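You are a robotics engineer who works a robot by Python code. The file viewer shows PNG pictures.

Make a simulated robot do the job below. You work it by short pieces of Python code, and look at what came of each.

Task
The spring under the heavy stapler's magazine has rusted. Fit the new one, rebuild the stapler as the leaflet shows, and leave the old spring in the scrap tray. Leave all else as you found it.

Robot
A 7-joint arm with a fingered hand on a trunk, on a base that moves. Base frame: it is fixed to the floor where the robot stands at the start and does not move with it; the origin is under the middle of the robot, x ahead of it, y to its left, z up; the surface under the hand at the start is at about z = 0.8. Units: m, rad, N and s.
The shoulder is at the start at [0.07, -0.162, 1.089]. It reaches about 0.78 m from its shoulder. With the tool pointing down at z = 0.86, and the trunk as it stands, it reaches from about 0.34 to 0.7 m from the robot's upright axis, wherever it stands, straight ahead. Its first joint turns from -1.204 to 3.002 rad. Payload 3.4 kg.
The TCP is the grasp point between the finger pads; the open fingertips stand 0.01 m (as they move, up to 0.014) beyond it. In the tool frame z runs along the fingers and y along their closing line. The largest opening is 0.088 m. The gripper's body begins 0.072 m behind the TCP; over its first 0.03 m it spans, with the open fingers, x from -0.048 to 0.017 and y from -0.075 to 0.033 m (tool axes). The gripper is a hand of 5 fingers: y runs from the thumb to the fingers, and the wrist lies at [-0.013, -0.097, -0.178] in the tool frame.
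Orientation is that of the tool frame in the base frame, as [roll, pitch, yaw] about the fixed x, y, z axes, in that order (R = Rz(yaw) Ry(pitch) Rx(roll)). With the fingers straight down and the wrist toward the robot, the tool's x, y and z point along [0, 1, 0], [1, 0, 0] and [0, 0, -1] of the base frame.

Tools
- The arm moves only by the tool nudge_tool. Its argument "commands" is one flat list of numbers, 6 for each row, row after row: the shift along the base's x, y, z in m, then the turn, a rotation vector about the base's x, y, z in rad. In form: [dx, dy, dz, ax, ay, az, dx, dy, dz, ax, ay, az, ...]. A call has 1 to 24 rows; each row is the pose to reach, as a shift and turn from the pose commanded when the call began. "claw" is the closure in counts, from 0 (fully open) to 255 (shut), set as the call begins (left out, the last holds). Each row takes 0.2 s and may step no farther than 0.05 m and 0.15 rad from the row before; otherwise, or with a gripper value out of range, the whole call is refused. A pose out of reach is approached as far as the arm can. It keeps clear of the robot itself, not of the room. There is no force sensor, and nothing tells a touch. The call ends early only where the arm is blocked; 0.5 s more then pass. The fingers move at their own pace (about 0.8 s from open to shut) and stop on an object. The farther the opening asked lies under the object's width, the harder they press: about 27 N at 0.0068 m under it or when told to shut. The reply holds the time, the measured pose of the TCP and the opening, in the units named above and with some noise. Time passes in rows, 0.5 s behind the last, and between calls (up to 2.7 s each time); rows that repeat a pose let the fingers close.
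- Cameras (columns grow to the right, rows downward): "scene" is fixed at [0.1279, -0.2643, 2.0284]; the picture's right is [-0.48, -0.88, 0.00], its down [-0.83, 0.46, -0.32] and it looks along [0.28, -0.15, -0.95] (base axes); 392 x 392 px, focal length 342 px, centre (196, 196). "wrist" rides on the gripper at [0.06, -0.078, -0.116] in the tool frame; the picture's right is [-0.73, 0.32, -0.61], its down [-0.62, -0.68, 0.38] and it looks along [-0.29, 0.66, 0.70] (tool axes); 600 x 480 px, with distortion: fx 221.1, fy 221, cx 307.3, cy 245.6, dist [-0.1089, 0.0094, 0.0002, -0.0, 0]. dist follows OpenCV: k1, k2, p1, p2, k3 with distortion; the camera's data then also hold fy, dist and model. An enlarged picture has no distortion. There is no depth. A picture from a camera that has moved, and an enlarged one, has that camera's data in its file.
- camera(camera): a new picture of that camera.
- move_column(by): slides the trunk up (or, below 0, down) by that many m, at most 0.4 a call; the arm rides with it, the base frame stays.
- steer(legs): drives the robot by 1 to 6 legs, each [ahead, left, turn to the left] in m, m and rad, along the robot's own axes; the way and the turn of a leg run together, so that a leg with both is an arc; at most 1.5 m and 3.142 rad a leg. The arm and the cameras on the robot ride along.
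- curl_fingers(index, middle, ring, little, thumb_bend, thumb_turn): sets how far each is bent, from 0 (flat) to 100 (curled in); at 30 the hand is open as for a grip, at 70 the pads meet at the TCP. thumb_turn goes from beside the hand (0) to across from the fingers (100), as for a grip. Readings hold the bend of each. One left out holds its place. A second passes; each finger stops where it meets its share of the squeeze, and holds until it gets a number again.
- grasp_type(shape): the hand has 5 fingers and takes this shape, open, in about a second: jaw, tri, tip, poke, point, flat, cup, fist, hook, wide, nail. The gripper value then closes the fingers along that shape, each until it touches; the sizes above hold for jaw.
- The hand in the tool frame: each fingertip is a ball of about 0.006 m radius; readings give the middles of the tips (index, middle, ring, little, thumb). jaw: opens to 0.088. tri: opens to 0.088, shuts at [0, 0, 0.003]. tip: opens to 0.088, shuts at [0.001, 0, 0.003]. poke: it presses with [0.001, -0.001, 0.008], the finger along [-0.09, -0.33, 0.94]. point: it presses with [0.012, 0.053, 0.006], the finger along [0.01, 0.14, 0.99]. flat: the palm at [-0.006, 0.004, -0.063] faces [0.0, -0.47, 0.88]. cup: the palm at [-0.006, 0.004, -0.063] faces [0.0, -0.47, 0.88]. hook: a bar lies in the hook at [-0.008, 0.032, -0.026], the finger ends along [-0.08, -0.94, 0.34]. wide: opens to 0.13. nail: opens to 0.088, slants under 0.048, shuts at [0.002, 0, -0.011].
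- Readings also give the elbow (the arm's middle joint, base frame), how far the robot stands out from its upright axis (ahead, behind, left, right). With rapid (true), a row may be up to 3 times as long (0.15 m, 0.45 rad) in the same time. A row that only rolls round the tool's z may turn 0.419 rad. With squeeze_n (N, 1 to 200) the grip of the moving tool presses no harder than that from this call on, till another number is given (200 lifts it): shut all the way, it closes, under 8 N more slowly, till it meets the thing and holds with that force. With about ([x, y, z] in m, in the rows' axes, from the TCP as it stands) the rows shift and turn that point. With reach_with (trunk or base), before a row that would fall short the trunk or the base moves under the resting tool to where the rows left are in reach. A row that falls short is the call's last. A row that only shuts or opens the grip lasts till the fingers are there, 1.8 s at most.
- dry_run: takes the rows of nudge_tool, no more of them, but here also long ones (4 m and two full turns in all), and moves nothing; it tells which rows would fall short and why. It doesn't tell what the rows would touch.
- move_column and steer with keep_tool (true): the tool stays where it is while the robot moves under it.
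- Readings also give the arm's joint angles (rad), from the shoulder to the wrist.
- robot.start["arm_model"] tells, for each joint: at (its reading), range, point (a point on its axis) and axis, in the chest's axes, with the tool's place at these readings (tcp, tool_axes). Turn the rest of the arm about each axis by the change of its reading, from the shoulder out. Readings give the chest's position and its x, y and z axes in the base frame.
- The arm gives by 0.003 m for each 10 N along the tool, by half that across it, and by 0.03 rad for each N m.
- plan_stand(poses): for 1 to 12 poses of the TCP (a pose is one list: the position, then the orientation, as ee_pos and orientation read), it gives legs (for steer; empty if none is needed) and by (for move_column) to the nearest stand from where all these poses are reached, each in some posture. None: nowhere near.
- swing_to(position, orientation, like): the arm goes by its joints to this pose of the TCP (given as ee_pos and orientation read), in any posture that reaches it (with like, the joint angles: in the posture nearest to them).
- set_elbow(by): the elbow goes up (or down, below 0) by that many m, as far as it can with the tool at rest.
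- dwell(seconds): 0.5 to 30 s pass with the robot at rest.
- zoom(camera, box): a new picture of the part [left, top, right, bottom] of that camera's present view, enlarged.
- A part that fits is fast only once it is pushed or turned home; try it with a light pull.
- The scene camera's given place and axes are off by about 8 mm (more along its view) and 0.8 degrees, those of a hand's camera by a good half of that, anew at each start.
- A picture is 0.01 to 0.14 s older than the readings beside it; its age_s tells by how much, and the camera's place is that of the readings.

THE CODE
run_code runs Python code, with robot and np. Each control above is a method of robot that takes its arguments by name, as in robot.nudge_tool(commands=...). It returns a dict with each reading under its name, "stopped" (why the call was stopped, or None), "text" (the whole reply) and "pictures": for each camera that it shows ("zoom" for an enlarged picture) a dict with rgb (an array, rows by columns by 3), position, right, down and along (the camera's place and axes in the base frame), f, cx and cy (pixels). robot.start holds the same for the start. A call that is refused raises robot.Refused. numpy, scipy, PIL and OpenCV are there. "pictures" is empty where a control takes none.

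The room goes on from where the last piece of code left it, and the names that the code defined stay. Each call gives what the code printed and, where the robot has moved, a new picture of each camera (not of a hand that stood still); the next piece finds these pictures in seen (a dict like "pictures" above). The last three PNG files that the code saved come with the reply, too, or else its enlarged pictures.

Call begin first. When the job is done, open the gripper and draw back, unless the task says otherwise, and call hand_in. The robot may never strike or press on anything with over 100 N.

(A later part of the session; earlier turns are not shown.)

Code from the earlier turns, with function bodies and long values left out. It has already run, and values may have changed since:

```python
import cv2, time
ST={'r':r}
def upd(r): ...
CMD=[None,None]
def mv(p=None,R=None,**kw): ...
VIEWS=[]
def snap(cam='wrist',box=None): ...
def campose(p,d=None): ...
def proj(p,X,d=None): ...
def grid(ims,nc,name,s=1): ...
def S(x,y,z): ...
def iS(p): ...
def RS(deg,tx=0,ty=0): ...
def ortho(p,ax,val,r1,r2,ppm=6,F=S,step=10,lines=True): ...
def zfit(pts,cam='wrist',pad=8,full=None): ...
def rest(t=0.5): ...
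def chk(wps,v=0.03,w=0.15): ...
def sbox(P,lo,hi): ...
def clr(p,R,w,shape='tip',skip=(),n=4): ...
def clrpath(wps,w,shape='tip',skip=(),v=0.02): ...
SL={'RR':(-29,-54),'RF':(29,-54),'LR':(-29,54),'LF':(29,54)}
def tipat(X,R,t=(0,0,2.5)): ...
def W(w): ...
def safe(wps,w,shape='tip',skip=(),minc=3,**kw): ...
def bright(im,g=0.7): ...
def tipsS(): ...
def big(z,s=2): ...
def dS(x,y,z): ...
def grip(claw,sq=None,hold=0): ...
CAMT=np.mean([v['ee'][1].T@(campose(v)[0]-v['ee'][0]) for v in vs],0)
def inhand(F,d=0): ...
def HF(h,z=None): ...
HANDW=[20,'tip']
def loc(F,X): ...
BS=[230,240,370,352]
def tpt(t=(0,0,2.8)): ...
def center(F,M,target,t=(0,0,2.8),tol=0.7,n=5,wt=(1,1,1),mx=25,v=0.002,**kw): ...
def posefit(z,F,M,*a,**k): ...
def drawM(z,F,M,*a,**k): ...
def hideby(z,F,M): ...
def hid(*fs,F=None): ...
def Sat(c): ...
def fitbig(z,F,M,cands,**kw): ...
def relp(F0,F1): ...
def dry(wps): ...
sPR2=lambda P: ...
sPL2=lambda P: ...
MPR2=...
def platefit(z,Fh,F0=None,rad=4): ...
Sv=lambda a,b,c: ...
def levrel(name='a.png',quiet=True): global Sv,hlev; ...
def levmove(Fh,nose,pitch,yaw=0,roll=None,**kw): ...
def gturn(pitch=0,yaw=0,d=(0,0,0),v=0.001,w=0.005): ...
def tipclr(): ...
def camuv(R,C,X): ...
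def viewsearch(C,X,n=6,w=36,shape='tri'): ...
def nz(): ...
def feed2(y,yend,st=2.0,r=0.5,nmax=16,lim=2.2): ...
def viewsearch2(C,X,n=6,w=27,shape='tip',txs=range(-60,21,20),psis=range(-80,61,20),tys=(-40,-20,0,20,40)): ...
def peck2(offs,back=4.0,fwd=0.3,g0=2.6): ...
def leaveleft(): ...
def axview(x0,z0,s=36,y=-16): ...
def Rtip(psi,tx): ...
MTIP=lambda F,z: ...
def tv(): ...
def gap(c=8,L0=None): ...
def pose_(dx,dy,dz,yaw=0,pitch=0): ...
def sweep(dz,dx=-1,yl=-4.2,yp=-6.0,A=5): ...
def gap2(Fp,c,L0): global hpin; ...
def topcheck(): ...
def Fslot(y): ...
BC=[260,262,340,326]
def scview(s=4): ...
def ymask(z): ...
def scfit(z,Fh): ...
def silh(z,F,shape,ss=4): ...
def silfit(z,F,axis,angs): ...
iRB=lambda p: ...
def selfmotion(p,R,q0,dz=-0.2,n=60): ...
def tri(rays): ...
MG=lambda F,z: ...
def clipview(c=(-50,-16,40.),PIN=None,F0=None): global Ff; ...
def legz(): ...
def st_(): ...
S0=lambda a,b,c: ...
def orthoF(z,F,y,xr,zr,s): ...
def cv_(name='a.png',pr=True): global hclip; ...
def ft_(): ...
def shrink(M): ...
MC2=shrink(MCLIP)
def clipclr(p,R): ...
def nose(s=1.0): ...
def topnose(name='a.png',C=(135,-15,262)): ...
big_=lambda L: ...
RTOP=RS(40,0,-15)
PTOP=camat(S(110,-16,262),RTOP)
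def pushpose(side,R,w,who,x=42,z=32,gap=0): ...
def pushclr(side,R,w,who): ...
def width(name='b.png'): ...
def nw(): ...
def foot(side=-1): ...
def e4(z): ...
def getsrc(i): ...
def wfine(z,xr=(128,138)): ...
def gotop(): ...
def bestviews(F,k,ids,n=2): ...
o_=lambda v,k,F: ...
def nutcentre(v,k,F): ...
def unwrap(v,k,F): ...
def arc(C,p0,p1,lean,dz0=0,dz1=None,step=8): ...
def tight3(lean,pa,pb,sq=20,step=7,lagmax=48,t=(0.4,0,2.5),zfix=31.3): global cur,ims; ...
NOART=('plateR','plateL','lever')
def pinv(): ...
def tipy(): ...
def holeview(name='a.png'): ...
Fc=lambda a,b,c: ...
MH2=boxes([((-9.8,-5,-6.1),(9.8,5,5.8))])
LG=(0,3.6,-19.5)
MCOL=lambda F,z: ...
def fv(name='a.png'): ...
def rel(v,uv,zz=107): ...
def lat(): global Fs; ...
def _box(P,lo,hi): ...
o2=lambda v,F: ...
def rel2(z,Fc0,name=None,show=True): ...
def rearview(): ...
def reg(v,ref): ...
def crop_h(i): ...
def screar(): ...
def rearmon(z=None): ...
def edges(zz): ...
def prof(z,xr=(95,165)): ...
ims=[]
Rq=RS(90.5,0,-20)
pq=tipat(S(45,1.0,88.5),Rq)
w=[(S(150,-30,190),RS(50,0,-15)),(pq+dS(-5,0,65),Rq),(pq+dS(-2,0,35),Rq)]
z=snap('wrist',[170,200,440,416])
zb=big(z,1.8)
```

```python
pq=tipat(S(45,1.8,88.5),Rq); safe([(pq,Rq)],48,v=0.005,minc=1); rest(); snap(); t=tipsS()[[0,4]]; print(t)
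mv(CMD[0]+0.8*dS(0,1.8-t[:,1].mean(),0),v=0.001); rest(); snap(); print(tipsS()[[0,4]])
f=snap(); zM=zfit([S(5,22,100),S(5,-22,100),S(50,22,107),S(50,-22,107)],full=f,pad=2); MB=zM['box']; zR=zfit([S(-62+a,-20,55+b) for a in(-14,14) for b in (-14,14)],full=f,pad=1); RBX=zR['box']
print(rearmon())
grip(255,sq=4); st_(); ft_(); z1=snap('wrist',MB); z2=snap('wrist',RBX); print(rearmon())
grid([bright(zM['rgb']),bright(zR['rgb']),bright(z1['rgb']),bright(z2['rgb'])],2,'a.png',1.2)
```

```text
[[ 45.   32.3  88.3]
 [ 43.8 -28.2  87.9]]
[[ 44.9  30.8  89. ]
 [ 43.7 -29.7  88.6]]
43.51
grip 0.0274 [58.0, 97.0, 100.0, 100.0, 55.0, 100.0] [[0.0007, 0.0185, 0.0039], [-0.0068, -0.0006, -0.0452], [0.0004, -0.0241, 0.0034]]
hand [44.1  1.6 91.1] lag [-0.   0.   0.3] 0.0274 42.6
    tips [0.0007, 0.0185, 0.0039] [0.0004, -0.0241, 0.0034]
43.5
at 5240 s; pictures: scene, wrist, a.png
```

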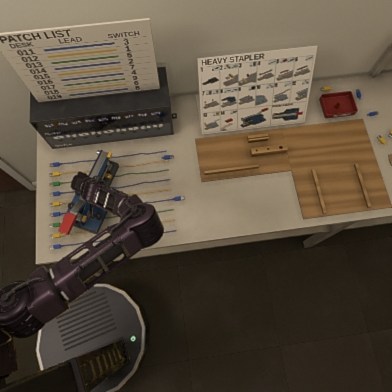

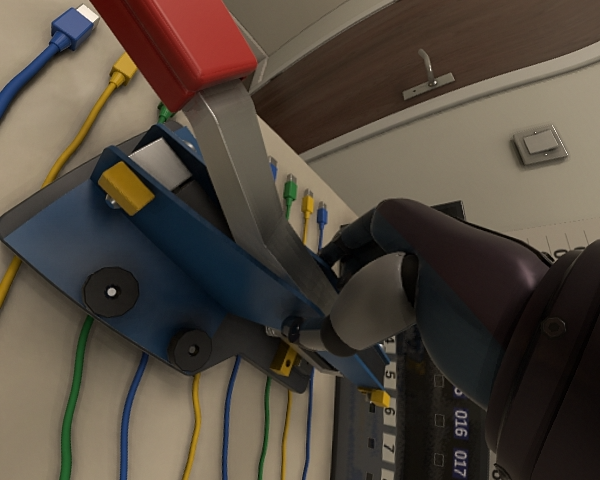

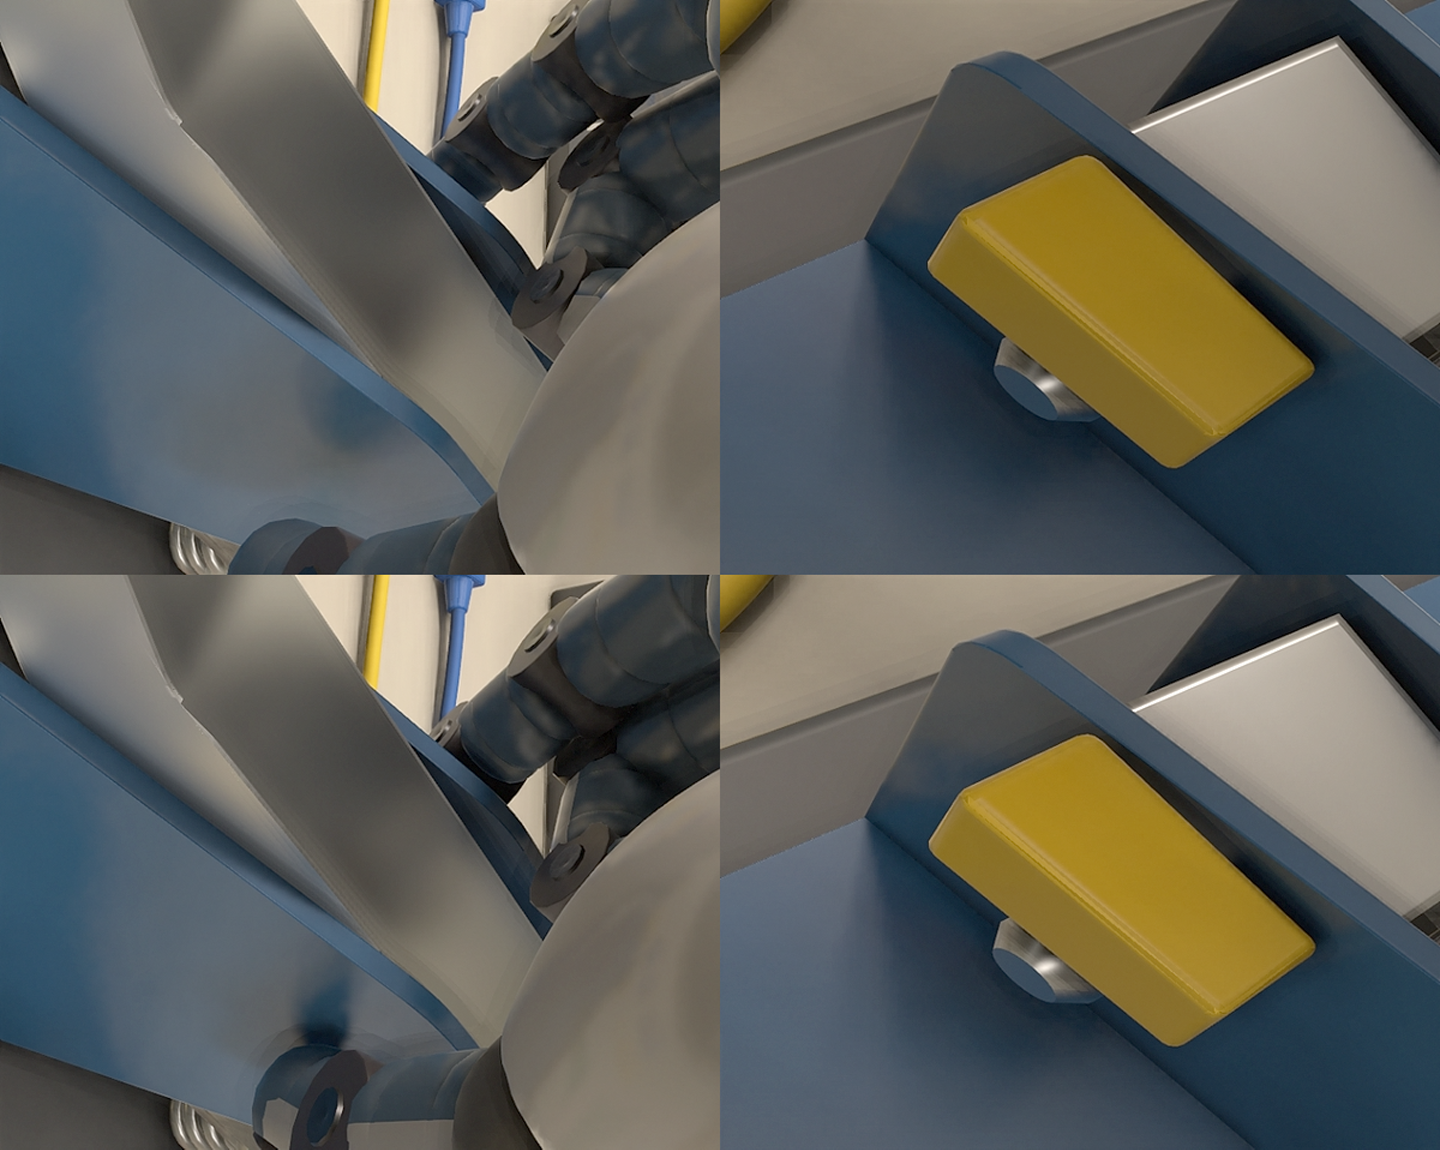

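```python
RB2=[85,115,205,211]; NB3=[320,335,420,415]
zr0=snap('wrist',RB2); zn0=snap('wrist',NB3)
grid([big(zr0,1.5)['rgb'],big(zn0,1.5)['rgb']],2,'a.png')
```

```text
at 5242 s; pictures: a.png
```

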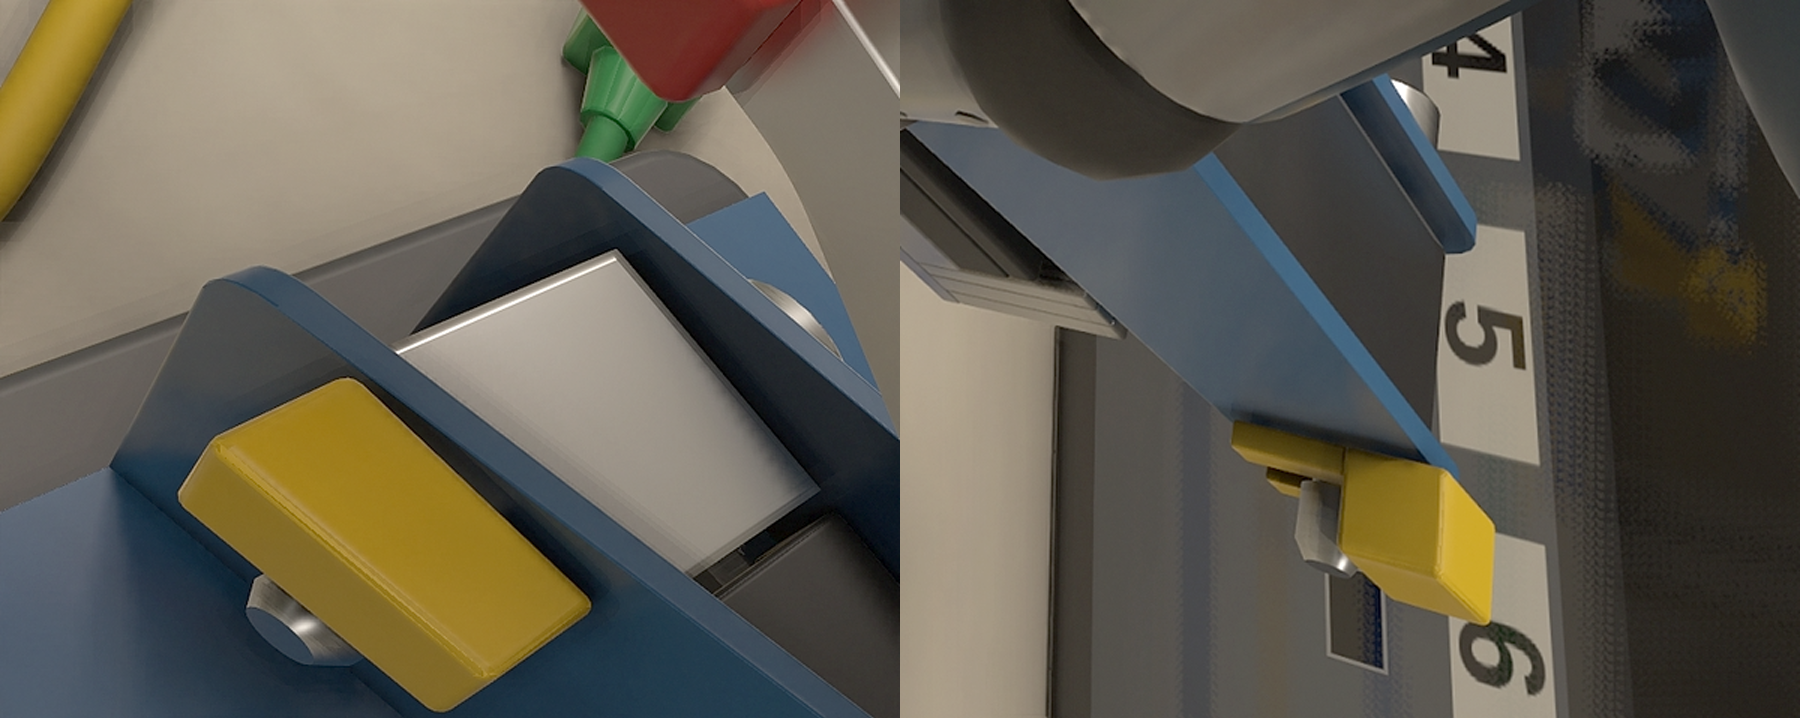

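```python
def eprof(z,a,b,h=16):
    a=np.array(a)/1.5;b=np.array(b)/1.5;t=(b-a)/np.linalg.norm(b-a);n=np.array([-t[1],t[0]]); s=np.arange(-h,h,0.125)
    P=(a+(b-a)*np.linspace(0,1,60)[:,None])[:,None]+s[None,:,None]*n; g=cv2.remap(np.sqrt(z['rgb'].astype(np.float32)),P[...,0].astype(np.float32),P[...,1].astype(np.float32),cv2.INTER_CUBIC).mean(0)
    return np.gradient(cv2.GaussianBlur(g,(1,13),4),axis=0),n
def eshift(z,z0,a,b,X):
    p,n=eprof(z,a,b,30); q,_=eprof(z0,a,b,12); c=sum(np.correlate(p[:,k],q[:,k],'valid') for k in range(3)); i=c.argmax(); d=(i-(len(c)-1)/2)*0.125
    return d/((proj(z0,S(X[0],X[1]+1,X[2]))-proj(z0,S(*X)))@n)
def track():
    zr=snap('wrist',RB2); zn=snap('wrist',NB3); ST['zr'],ST['zn']=zr,zn
    rR=eshift(zr,zr0,(420,372),(670,568),(-55,-14,72)); rL=eshift(zr,zr0,(640,208),(730,283),(-65,14,68)); cR=eshift(zr,zr0,(375,398),(575,588),(-62,-18,70)); pR=eshift(zr,zr0,(252,625),(290,655),(-62,-28,50))
    nR=eshift(zn,zn0,(330,195),(510,420),(140,-14,107)); nL=eshift(zn,zn0,(480,100),(560,205),(170,16,107)); pF=eshift(zn,zn0,(402,560),(430,577),(176,-26,92))
    print(ST['r']['time_s'],'rear w %+.2f clip-R %+.2f pin-R %+.2f | nose w %+.2f pin-R %+.2f | R rear %+.2f nose %+.2f'%(rL-rR,cR-rR,pR-rR,nL-nR,pF-nR,rR,nR),'scene',rearmon(),ST['r']['grip_width']); return nL-nR,rL-rR
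track()
for f in (9,15,21,27):
    mv(claw=255,sq=f); rest(1.0); track()
e=st_(); ft_()
```

```text
5239.3 rear w +0.01 clip-R +0.02 pin-R +1.79 | nose w +0.20 pin-R -0.06 | R rear +0.08 nose +0.08 scene 43.49 0.0274
5246.2 rear w +0.07 clip-R +0.01 pin-R +1.72 | nose w +0.23 pin-R -0.24 | R rear +0.32 nose +0.36 scene 43.49 0.0268
5248.4 rear w +0.03 clip-R -0.10 pin-R +1.70 | nose w +0.03 pin-R +0.14 | R rear +0.27 nose +0.46 scene 43.5 0.0254
5250.6 rear w +0.09 clip-R +0.01 pin-R -0.03 | nose w +0.11 pin-R -0.38 | R rear +0.53 nose +0.69 scene 43.55 0.0222
5253.1 rear w +0.11 clip-R -0.01 pin-R -0.04 | nose w +0.09 pin-R -0.52 | R rear +0.60 nose +0.75 scene 43.53 0.0212
hand [44.1  1.5 90.9] lag [-0.  -0.1  0.1] 0.0212 39.3
    tips [0.0011, 0.0165, 0.0027] [0.0, -0.0228, 0.0032]
at 5254 s; pictures: scene, wrist, 6246_zoom.png, 6247_zoom.png, 6248_zoom.png
```

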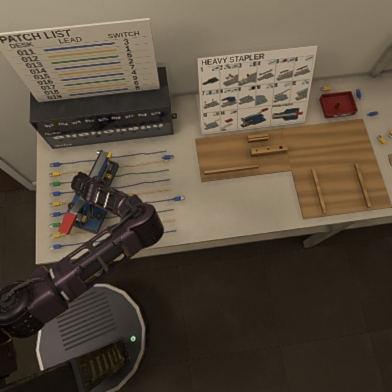

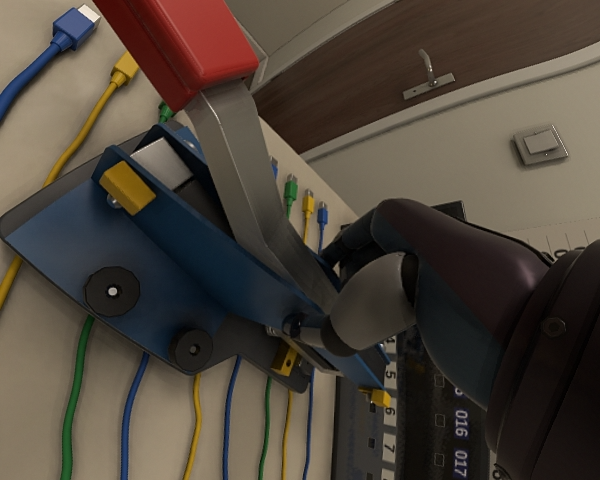

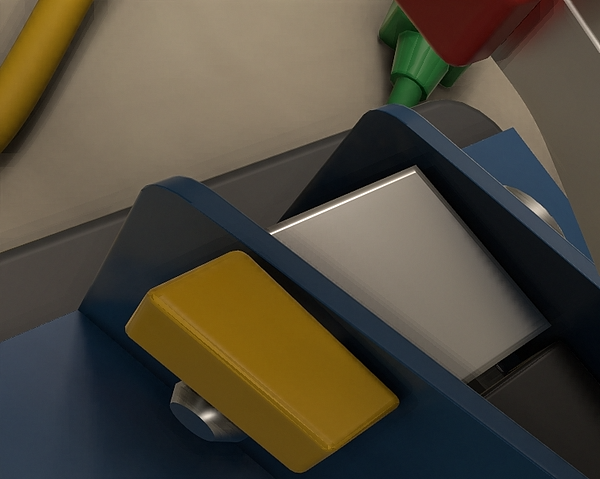

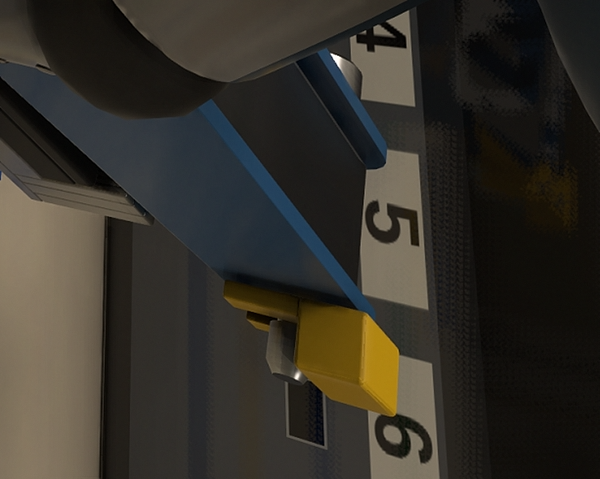

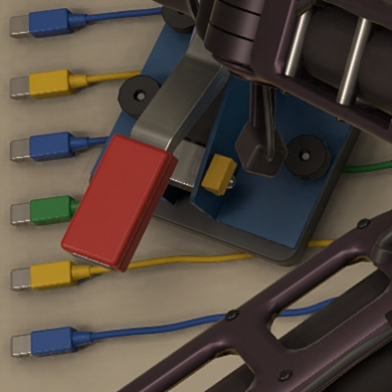

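```python
def eshift(z,z0,a,b,X):
    p,n=eprof(z,a,b,30); q,_=eprof(z0,a,b,12); p=p[8:-8]; q=q[8:-8]
    c=cv2.matchTemplate(p.astype(np.float32),q.astype(np.float32),cv2.TM_CCOEFF_NORMED)[:,0]; i=c.argmax(); d=(i-(len(c)-1)/2)*0.125
    return d/((proj(z0,S(X[0],X[1]+1,X[2]))-proj(z0,S(*X)))@n)
t0=time.time(); track()
for i in range(4):
    upd(robot.dwell(seconds=30)); track()
print(time.time()-t0); grid([bright(ST['zr']['rgb']),bright(ST['zn']['rgb'])],2,'a.png')
```

```text
5253.1 rear w +0.13 clip-R -0.01 pin-R -0.05 | nose w -0.15 pin-R -0.56 | R rear +0.60 nose +0.75 scene 43.55 0.0212
5286.2 rear w +0.19 clip-R +0.00 pin-R -0.05 | nose w -0.31 pin-R -0.67 | R rear +0.62 nose +0.80 scene 43.48 0.0212
5316.8 rear w +0.22 clip-R +0.00 pin-R -0.06 | nose w -0.49 pin-R -0.83 | R rear +0.63 nose +0.87 scene 43.47 0.0212
5347.4 rear w +0.27 clip-R +0.00 pin-R -0.04 | nose w -0.65 pin-R -0.95 | R rear +0.65 nose +0.93 scene 43.39 0.0212
5378.0 rear w +0.30 clip-R -0.00 pin-R -0.02 | nose w -0.78 pin-R -1.03 | R rear +0.67 nose +0.95 scene 43.35 0.0212
334.1076195240021
at 5379 s; pictures: scene, wrist, a.png
```

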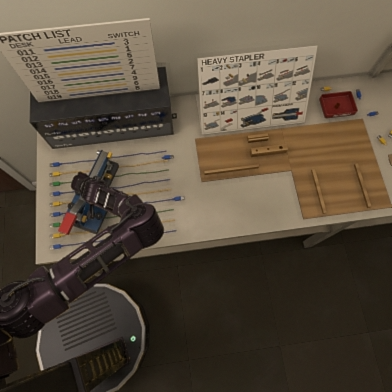

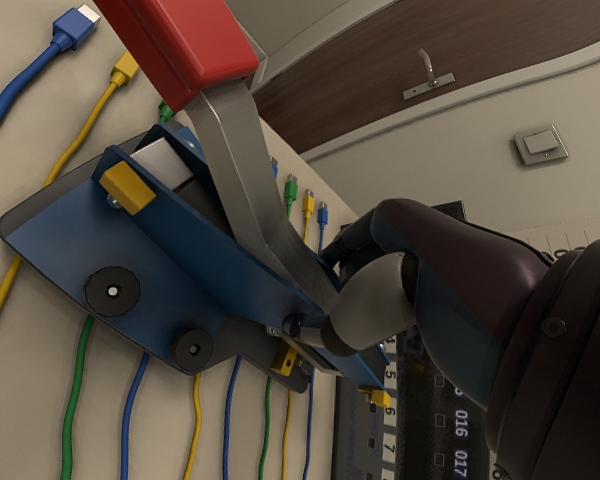

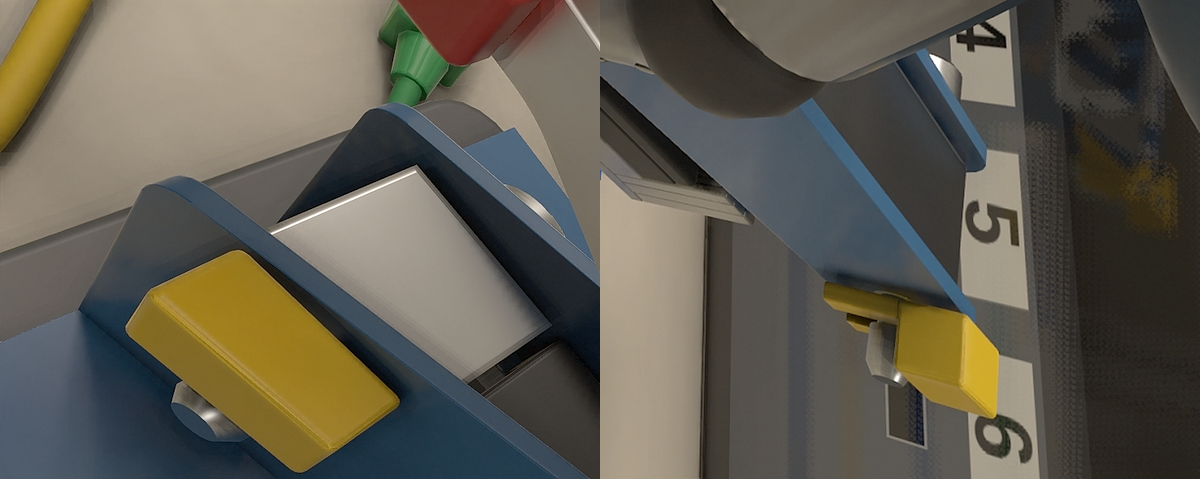

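```python
for i in range(3):
    upd(robot.dwell(seconds=30)); a,b=track()
    if a<-1.3: break
grid([bright(ST['zr']['rgb']),bright(ST['zn']['rgb'])],2,'a.png')
```

```text
5410.5 rear w +0.33 clip-R -0.01 pin-R -0.01 | nose w -0.93 pin-R -1.15 | R rear +0.70 nose +1.00 scene 43.24 0.0212
5441.1 rear w +0.32 clip-R +0.05 pin-R +0.08 | nose w -1.08 pin-R -1.18 | R rear +0.37 nose +0.87 scene 43.09 0.0213
5471.7 rear w +0.34 clip-R +0.04 pin-R +0.09 | nose w -1.21 pin-R -1.28 | R rear +0.42 nose +0.93 scene 42.86 0.0213
at 5472 s; pictures: scene, wrist, a.png
```

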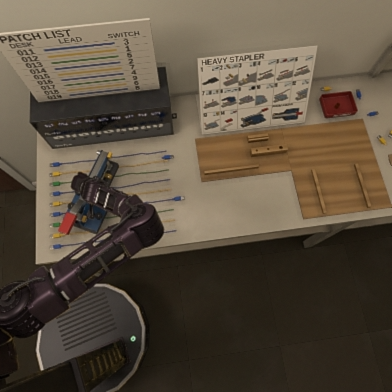

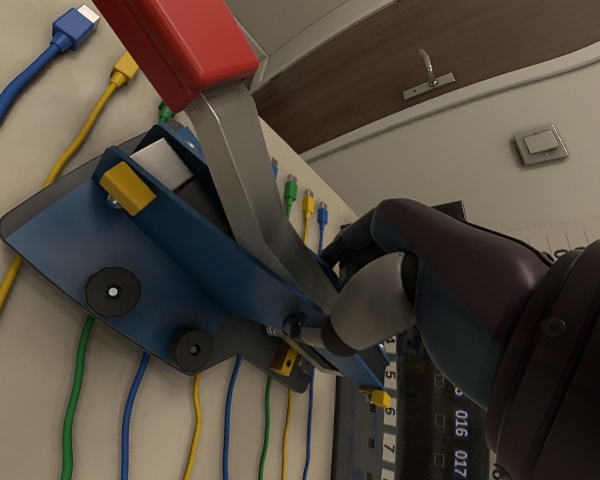

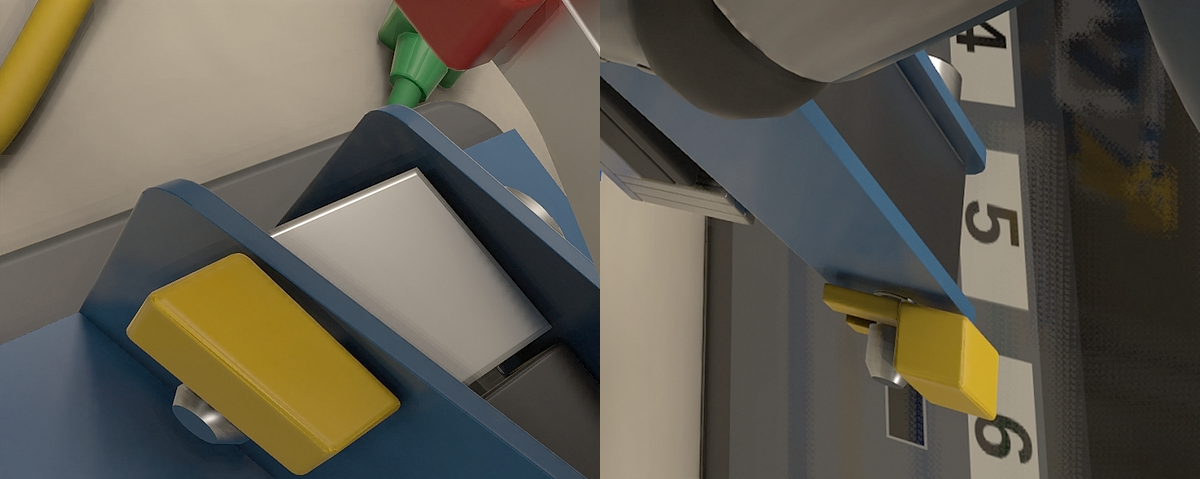

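```python
for f in (18,10,4):
    mv(claw=255,sq=f); rest(0.5)
track()
mv(claw=W(48),hold=2); HANDW[0]=48; track()
safe([(CMD[0]+dS(0,0,35),None)],48,v=0.006,minc=0.5)
w=[(CMD[0]+dS(10,0,30),None),(S(150,-30,190),RS(50,0,-15)),(PTOP,RTOP)]; print(chk(w),clrpath(w,30)); safe(w,48,v=0.015,minc=4,claw=W(30)); HANDW[0]=30; rest()
z=zfit([S(160,34,96),S(190,34,96),S(160,-30,96),S(190,-30,96)],pad=3); ztn=z; print(iS(campose(z)[0]),wfine(z,(158,163)),rearmon())
grid([ortho(VIEWS[2411],'z',107,(160,192),(-32,34),16,step=2),ortho(z,'z',107,(160,192),(-32,34),16,step=2)],2,'a.png')
```

```text
5478.2 rear w +0.17 clip-R +0.14 pin-R +0.26 | nose w -1.24 pin-R -0.82 | R rear -0.10 nose +0.05 scene 42.82 0.025
5480.1 rear w +0.20 clip-R +0.15 pin-R +0.30 | nose w -1.05 pin-R -0.69 | R rear -0.68 nose -0.59 scene 42.8 0.0491
(0.575, 1.071, array([ 1.01,  1.22, -1.24,  1.37,  0.94, -0.57,  0.43])) (19.6, 'index', 'switch')
[107.5083 -15.7607 262.5179] [-19.3, -16.72, -15.28, -12.22, -11.52, -10.95, -9.46, 10.78, 11.54, 12.25, 13.1, 15.85, 16.15] 42.82
at 5486 s; pictures: scene, wrist, a.png
```

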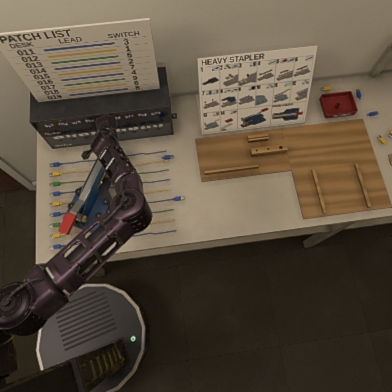

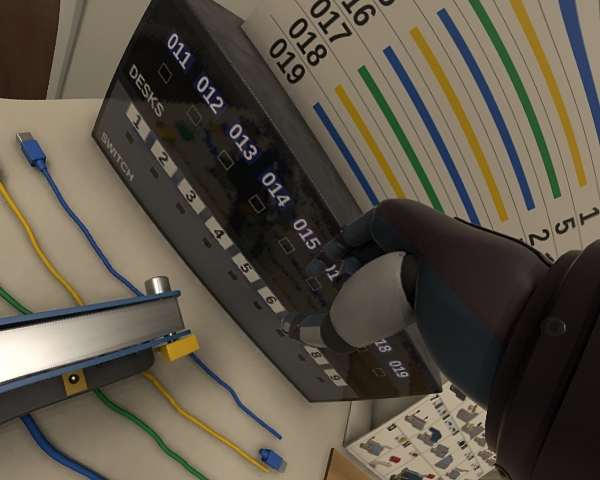

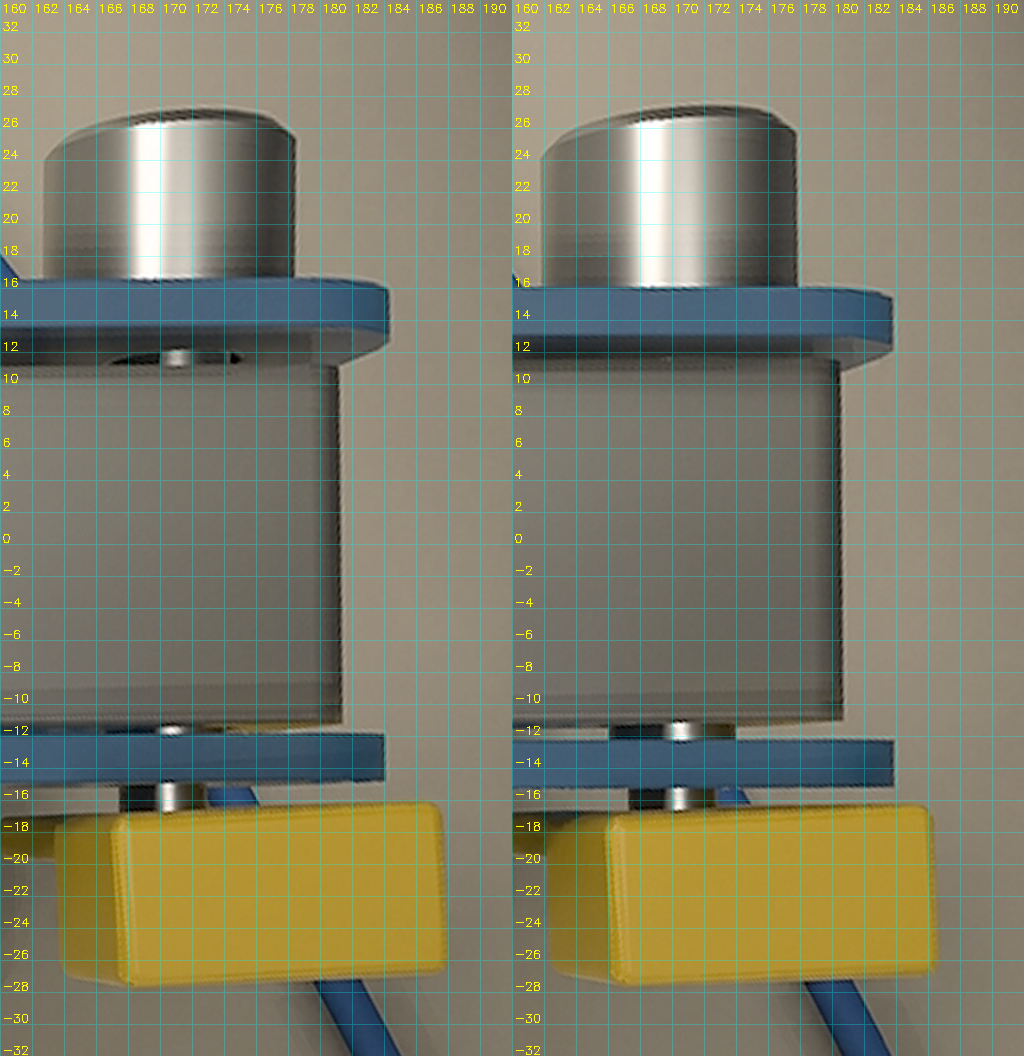

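```python
Rf=RS(0.8,12); Ff0_=Sat((175.3,-21.8,104.3)); pf=tipat(Ff0_(0,-1.6,0.5),Rf)
w=[(S(200,-35,165),RS(20,5,-8)),(pf+dS(0,-6,40),Rf),(pf+dS(0,-4,22),Rf)]
print(chk(w+[(pf,Rf)]),clrpath(w,30),clr(pf,Rf,30,n=5),clr(pf+dS(0,0,24),Rf,18,n=3),dry(w)[:30])
safe(w,30,v=0.015,minc=5); rest()
z=snap('wrist',BS); ST['z']=z
Fh=fitbig(z,Ff0_,MH2,[(a,b,0,0,0,0) for a in (-2,0,2) for b in (-2,0,2)],st=(2,2,0.5),sr=(1,1,2),rad=3,ds=0.5); print(relp(S,Fh),loc(Fh,tpt()))
zb=big(z,2); drawM(zb,Fh,MH2); drawM(zb,S,MPR2,(255,0,0)); grid([zb['rgb']],1,'a.png'); print(rearmon())
```

```text
(0.57, 1.035, array([ 0.9 ,  1.2 , -1.29,  1.48,  0.71, -0.78,  1.46])) (18.4, 'thumb', 'plateR') [(2.9, 'thumb', 'plateR'), (4.7, 'index', 'plateR'), (7.0, 'thumb', 'lever'), (9.5, 'index', 'lever'), (10.5, 'index', 'pinFs')] [(18.0, 'index', 'plateR'), (18.4, 'thumb', 'plateR'), (21.9, 'index', 'lever')] every row is in reach
fingerti
(array([176.1, -21.3, 104.4]), array([-0.4, -1.8,  0.7])) [-0.3593 -4.752  21.1367]
42.82
at 5489 s; pictures: scene, wrist, a.png
```

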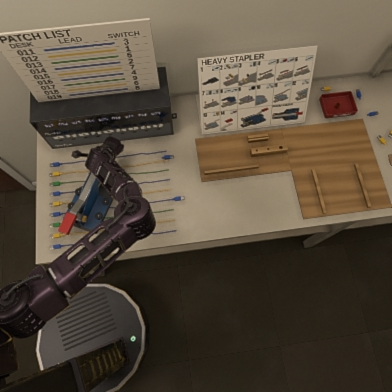

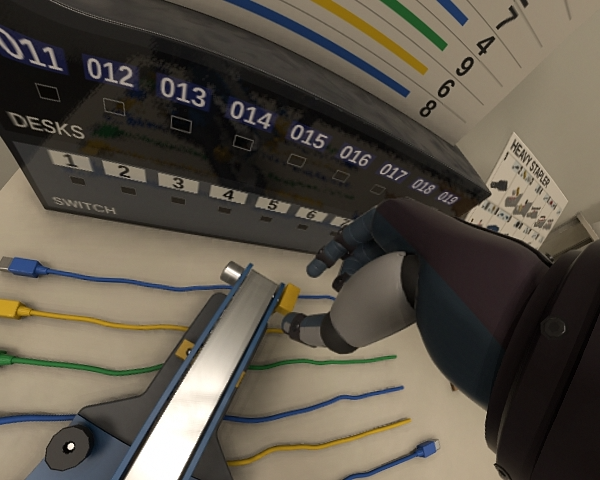

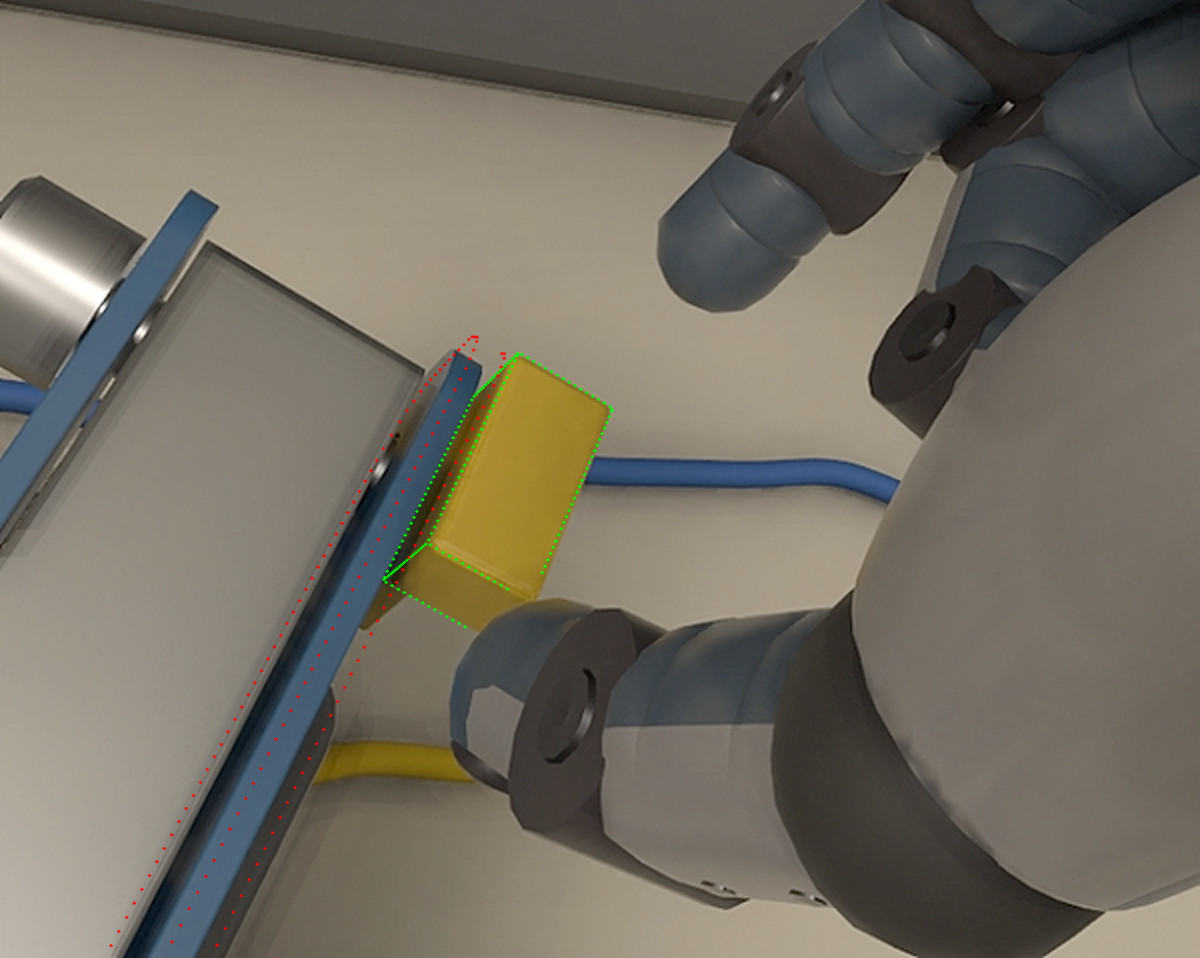

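```python
Fg=Fh
Fh=center(Fg,MH2,(0,-2.5,7),n=2,box=BS,st=(1.2,1.2,0.4),sr=0.7,name=None,v=0.003)
Fh=center(Fg,MH2,(0,-1.3,0.3),n=6,box=BS,tol=0.5,st=(1.2,1.2,0.3),sr=0.5,name=None,v=0.0012,s=2); st_(); print(relp(S,Fh)); ft_()
cN=np.array([165.,0,107])
MN={'L':[(np.array(a,float)-cN,np.array(b,float)-cN) for a,b in [((140,-12.2,107),(178,-12.2,107)),((140,-15.2,107),(178,-15.2,107)),((150,13.1,107),(178,13.1,107)),((150,16.1,107),(178,16.1,107)),((182.3,-10,103.5),(182.3,10,103.5))]],'sdf':None}
print(MH2.keys()); MN['sdf']=lambda P:np.full(len(P),50.)
def rel3(z,Fc0,name=None,stz=0.5):
    ST['z']=z; hp=hid(lambda P:sbox(P,(100,-15.2,80),(185,16,107)))
    Fh,xh=posefit(z,Fc0,MH2,(0.8,1,stz),(2,1,2),rad=2,ds=0.4,hide=hp); hd=hideby(z,Fh,MH2)
    F1,x1=posefit(z,Sat(cN+NOFF),MN,(2,2,0.1),(0.05,0.05,0.5),rad=2.0,ds=0.7,hide=hd); Ff=lambda a,b,d:F1(a-cN[0],b-cN[1],d-cN[2])
    zb=big(z,2); drawM(zb,Fh,MC2,hide=hp); drawM(zb,F1,MN,(255,0,0),hd); ST['zb']=zb
    if name: grid([zb['rgb']],1,name)
    print('  clip',xh.round(1),'nose',x1.round(1),'head',relp(Ff,Fh),'legs',loc(Ff,Fh(*LG)).round(1)); return Fh,Ff
NOFF=np.array([1.0,0.5,0]); z=snap('wrist',BS); Fh,Ff=rel3(z,Fh,'a.png'); REF=(loc(Ff,Fh(0,0,0)),loc(Ff,Fh(*LG))); print(loc(Fh,tpt()))
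```

```text
c 0 [-0.1 -4.8 21.1] [-0.  -0.   0.  -0.1 -0.6  0.2]
  c 1 [-1.  -1.6  7.3] [-1.4 -0.7  0.1 -1.2  0.6  0.4]
  c 0 [-1.  -1.6  7.3] [-1.4 -0.7  0.  -0.9  0.4  0.3]
  c 1 [-0.5 -1.7  0.4] [-0.2 -0.6  0.1 -1.1  0.3  0.4]
  c 2 [-0.7 -1.3  0.4] [-0.1 -0.8  0.1 -1.1  0.3  0.4]
  c 3 [ 0.6 -2.   0.3] [-0.4 -0.6 -0.1 -1.1  0.4  0.3]
  c 4 [-0.5 -0.2  1. ] [ 0.7 -0.8  0.2 -1.1  0.3  0.4]
  c 5 [ 0.5 -1.7 -1.1] [-1.1 -2.1  0.1 -1.2  0.4  0.3]
hand [176.  -25.1 106. ] lag [-1.8  0.6 -1.4] 0.0297 43.8
(array([175. , -23.3, 104.4]), array([-1.6, -1.5,  1. ]))
    tips [-0.0001, 0.0211, 0.002] [0.0, -0.0227, 0.0032]
dict_keys(['L', 'sdf'])
  clip [-0.1  0.   0.2 -1.2  0.3  0.1] nose [-1.6 -2.1 -0.   0.   0.   0.1] head (array([175.4, -21.7, 104.7]), array([-2.8, -1.2,  1. ])) legs [175.8 -19.1  85. ]
[ 0.6211 -1.7301 -1.3864]
at 5494 s; pictures: scene, wrist, a.png
```

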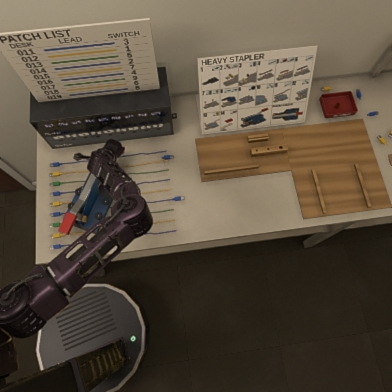

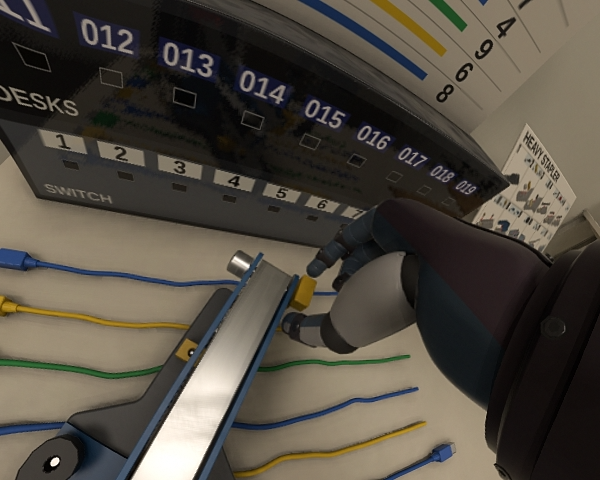

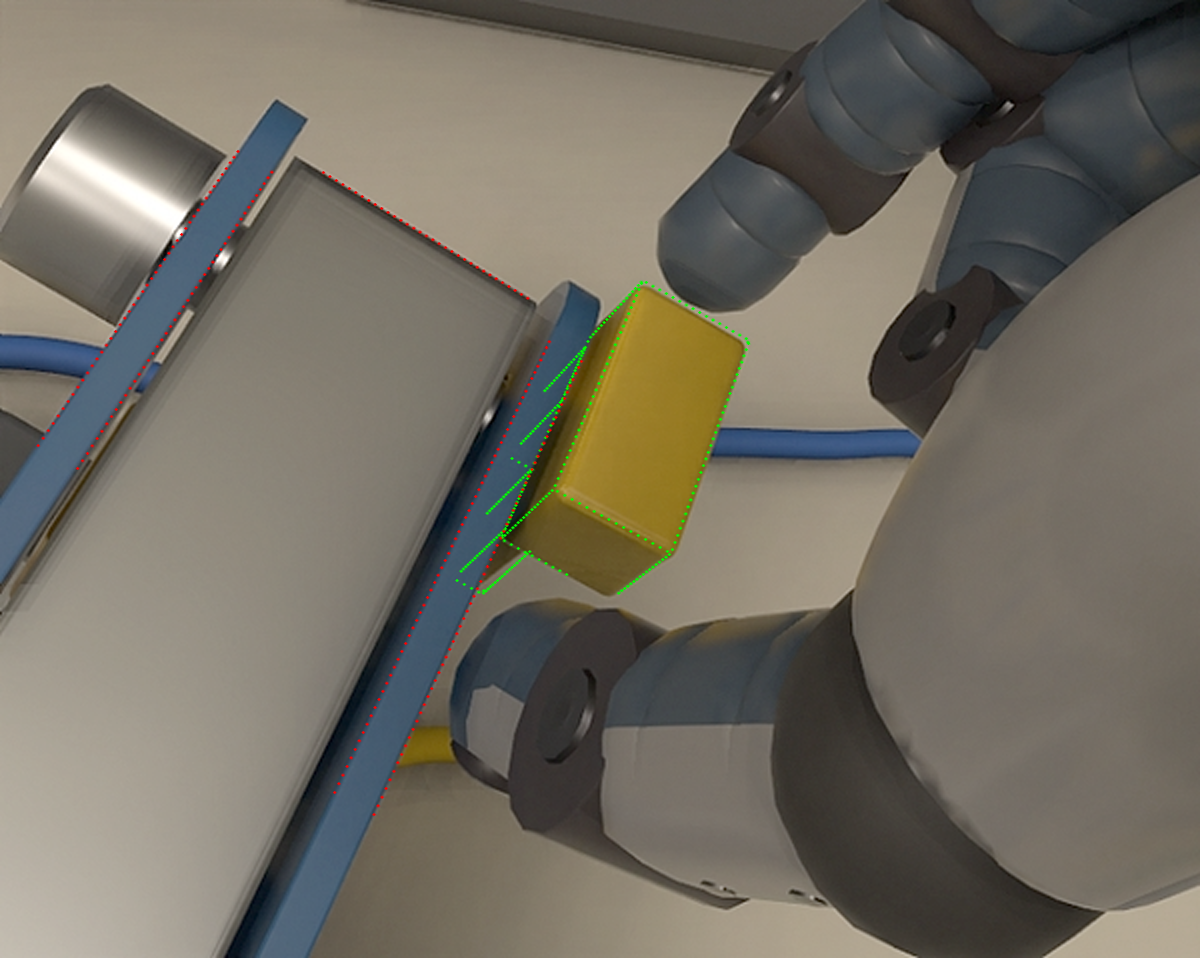

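```python
print(rearmon())
grip(255,sq=3); HANDW[0]=18; e0=st_(); ft_(); print(rearmon())
mv(claw=255,sq=7); rest(1.0); st_(); ft_()
z=snap('wrist',BS); Fh,Ff=rel3(z,Fh); hclip=inhand(Fh); print(loc(Fh,tpt()),rearmon()); ims=[bright(snap('wrist',BC)['rgb'])]
for dz in (2,2,2,3):
    mv(CMD[0]+dS(0,0,dz),v=0.0008); e=st_(); ft_(); r=rearmon(); print('    rear',r)
    ims.append(bright(snap('wrist',BC)['rgb']))
    if abs(e[1])>3 or e[2]<-3.8 or r>43.7: break
z=snap('wrist',BS); Fh,Ff=rel3(z,HF(hclip,z),'a.png',stz=1.5); grid(ims,3,'b.png')
```

```text
42.83
grip 0.0136 [62.0, 95.0, 97.0, 98.0, 63.0, 100.0] [[0.0004, 0.0128, 0.0038], [-0.0077, -0.0029, -0.0426], [0.0004, -0.015, 0.0033]]
hand [174.6 -24.6 108. ] lag [-3.3  1.1  0.5] 0.0136 27.8
    tips [0.0004, 0.0128, 0.0038] [0.0004, -0.015, 0.0033]
42.82
hand [175.9 -24.5 108.1] lag [-1.9  1.2  0.7] 0.0137 28.2
    tips [0.0008, 0.0132, 0.0042] [0.0004, -0.015, 0.0033]
  clip [ 1.8  0.3  1.1 -0.1 -0.6  0.7] nose [-0.7 -0.7  0.1 -0.   0.   0.2] head (array([176.2, -22.8, 105.7]), array([-2.9, -1.8,  1.7])) legs [176.8 -20.2  86. ]
[-1.4567 -1.002   0.0491] 42.77
hand [176.1 -24.  109.5] lag [-1.7  1.7  0. ] 0.0136 26.8
    tips [0.0011, 0.0118, 0.0042] [0.0004, -0.015, 0.0033]
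    rear 42.75
hand [178.  -23.  110.9] lag [ 0.2  2.7 -0.5] 0.013 26.8
    tips [0.0011, 0.0118, 0.0042] [0.0004, -0.015, 0.0033]
    rear 42.96
hand [177.4 -23.2 114.1] lag [-0.4  2.5  0.6] 0.0129 27.2
    tips [0.0005, 0.0124, 0.0042] [0.0006, -0.0148, 0.0029]
    rear 43.03
hand [177.1 -23.9 116.6] lag [-0.7  1.8  0.2] 0.0126 24.0
    tips [0.0011, 0.0111, 0.0043] [0.0006, -0.0129, 0.0034]
    rear 42.99
  clip [-1.1  0.9  2.3  1.3  0.6  1.1] nose [-0.1 -0.6  0.2 -0.   0.   0.6] head (array([175.6, -21.1, 116.2]), array([-1.6, -1.1,  2.6])) legs [175.8 -18.1  96.6]
at 5501 s; pictures: scene, wrist, a.png, b.png
```

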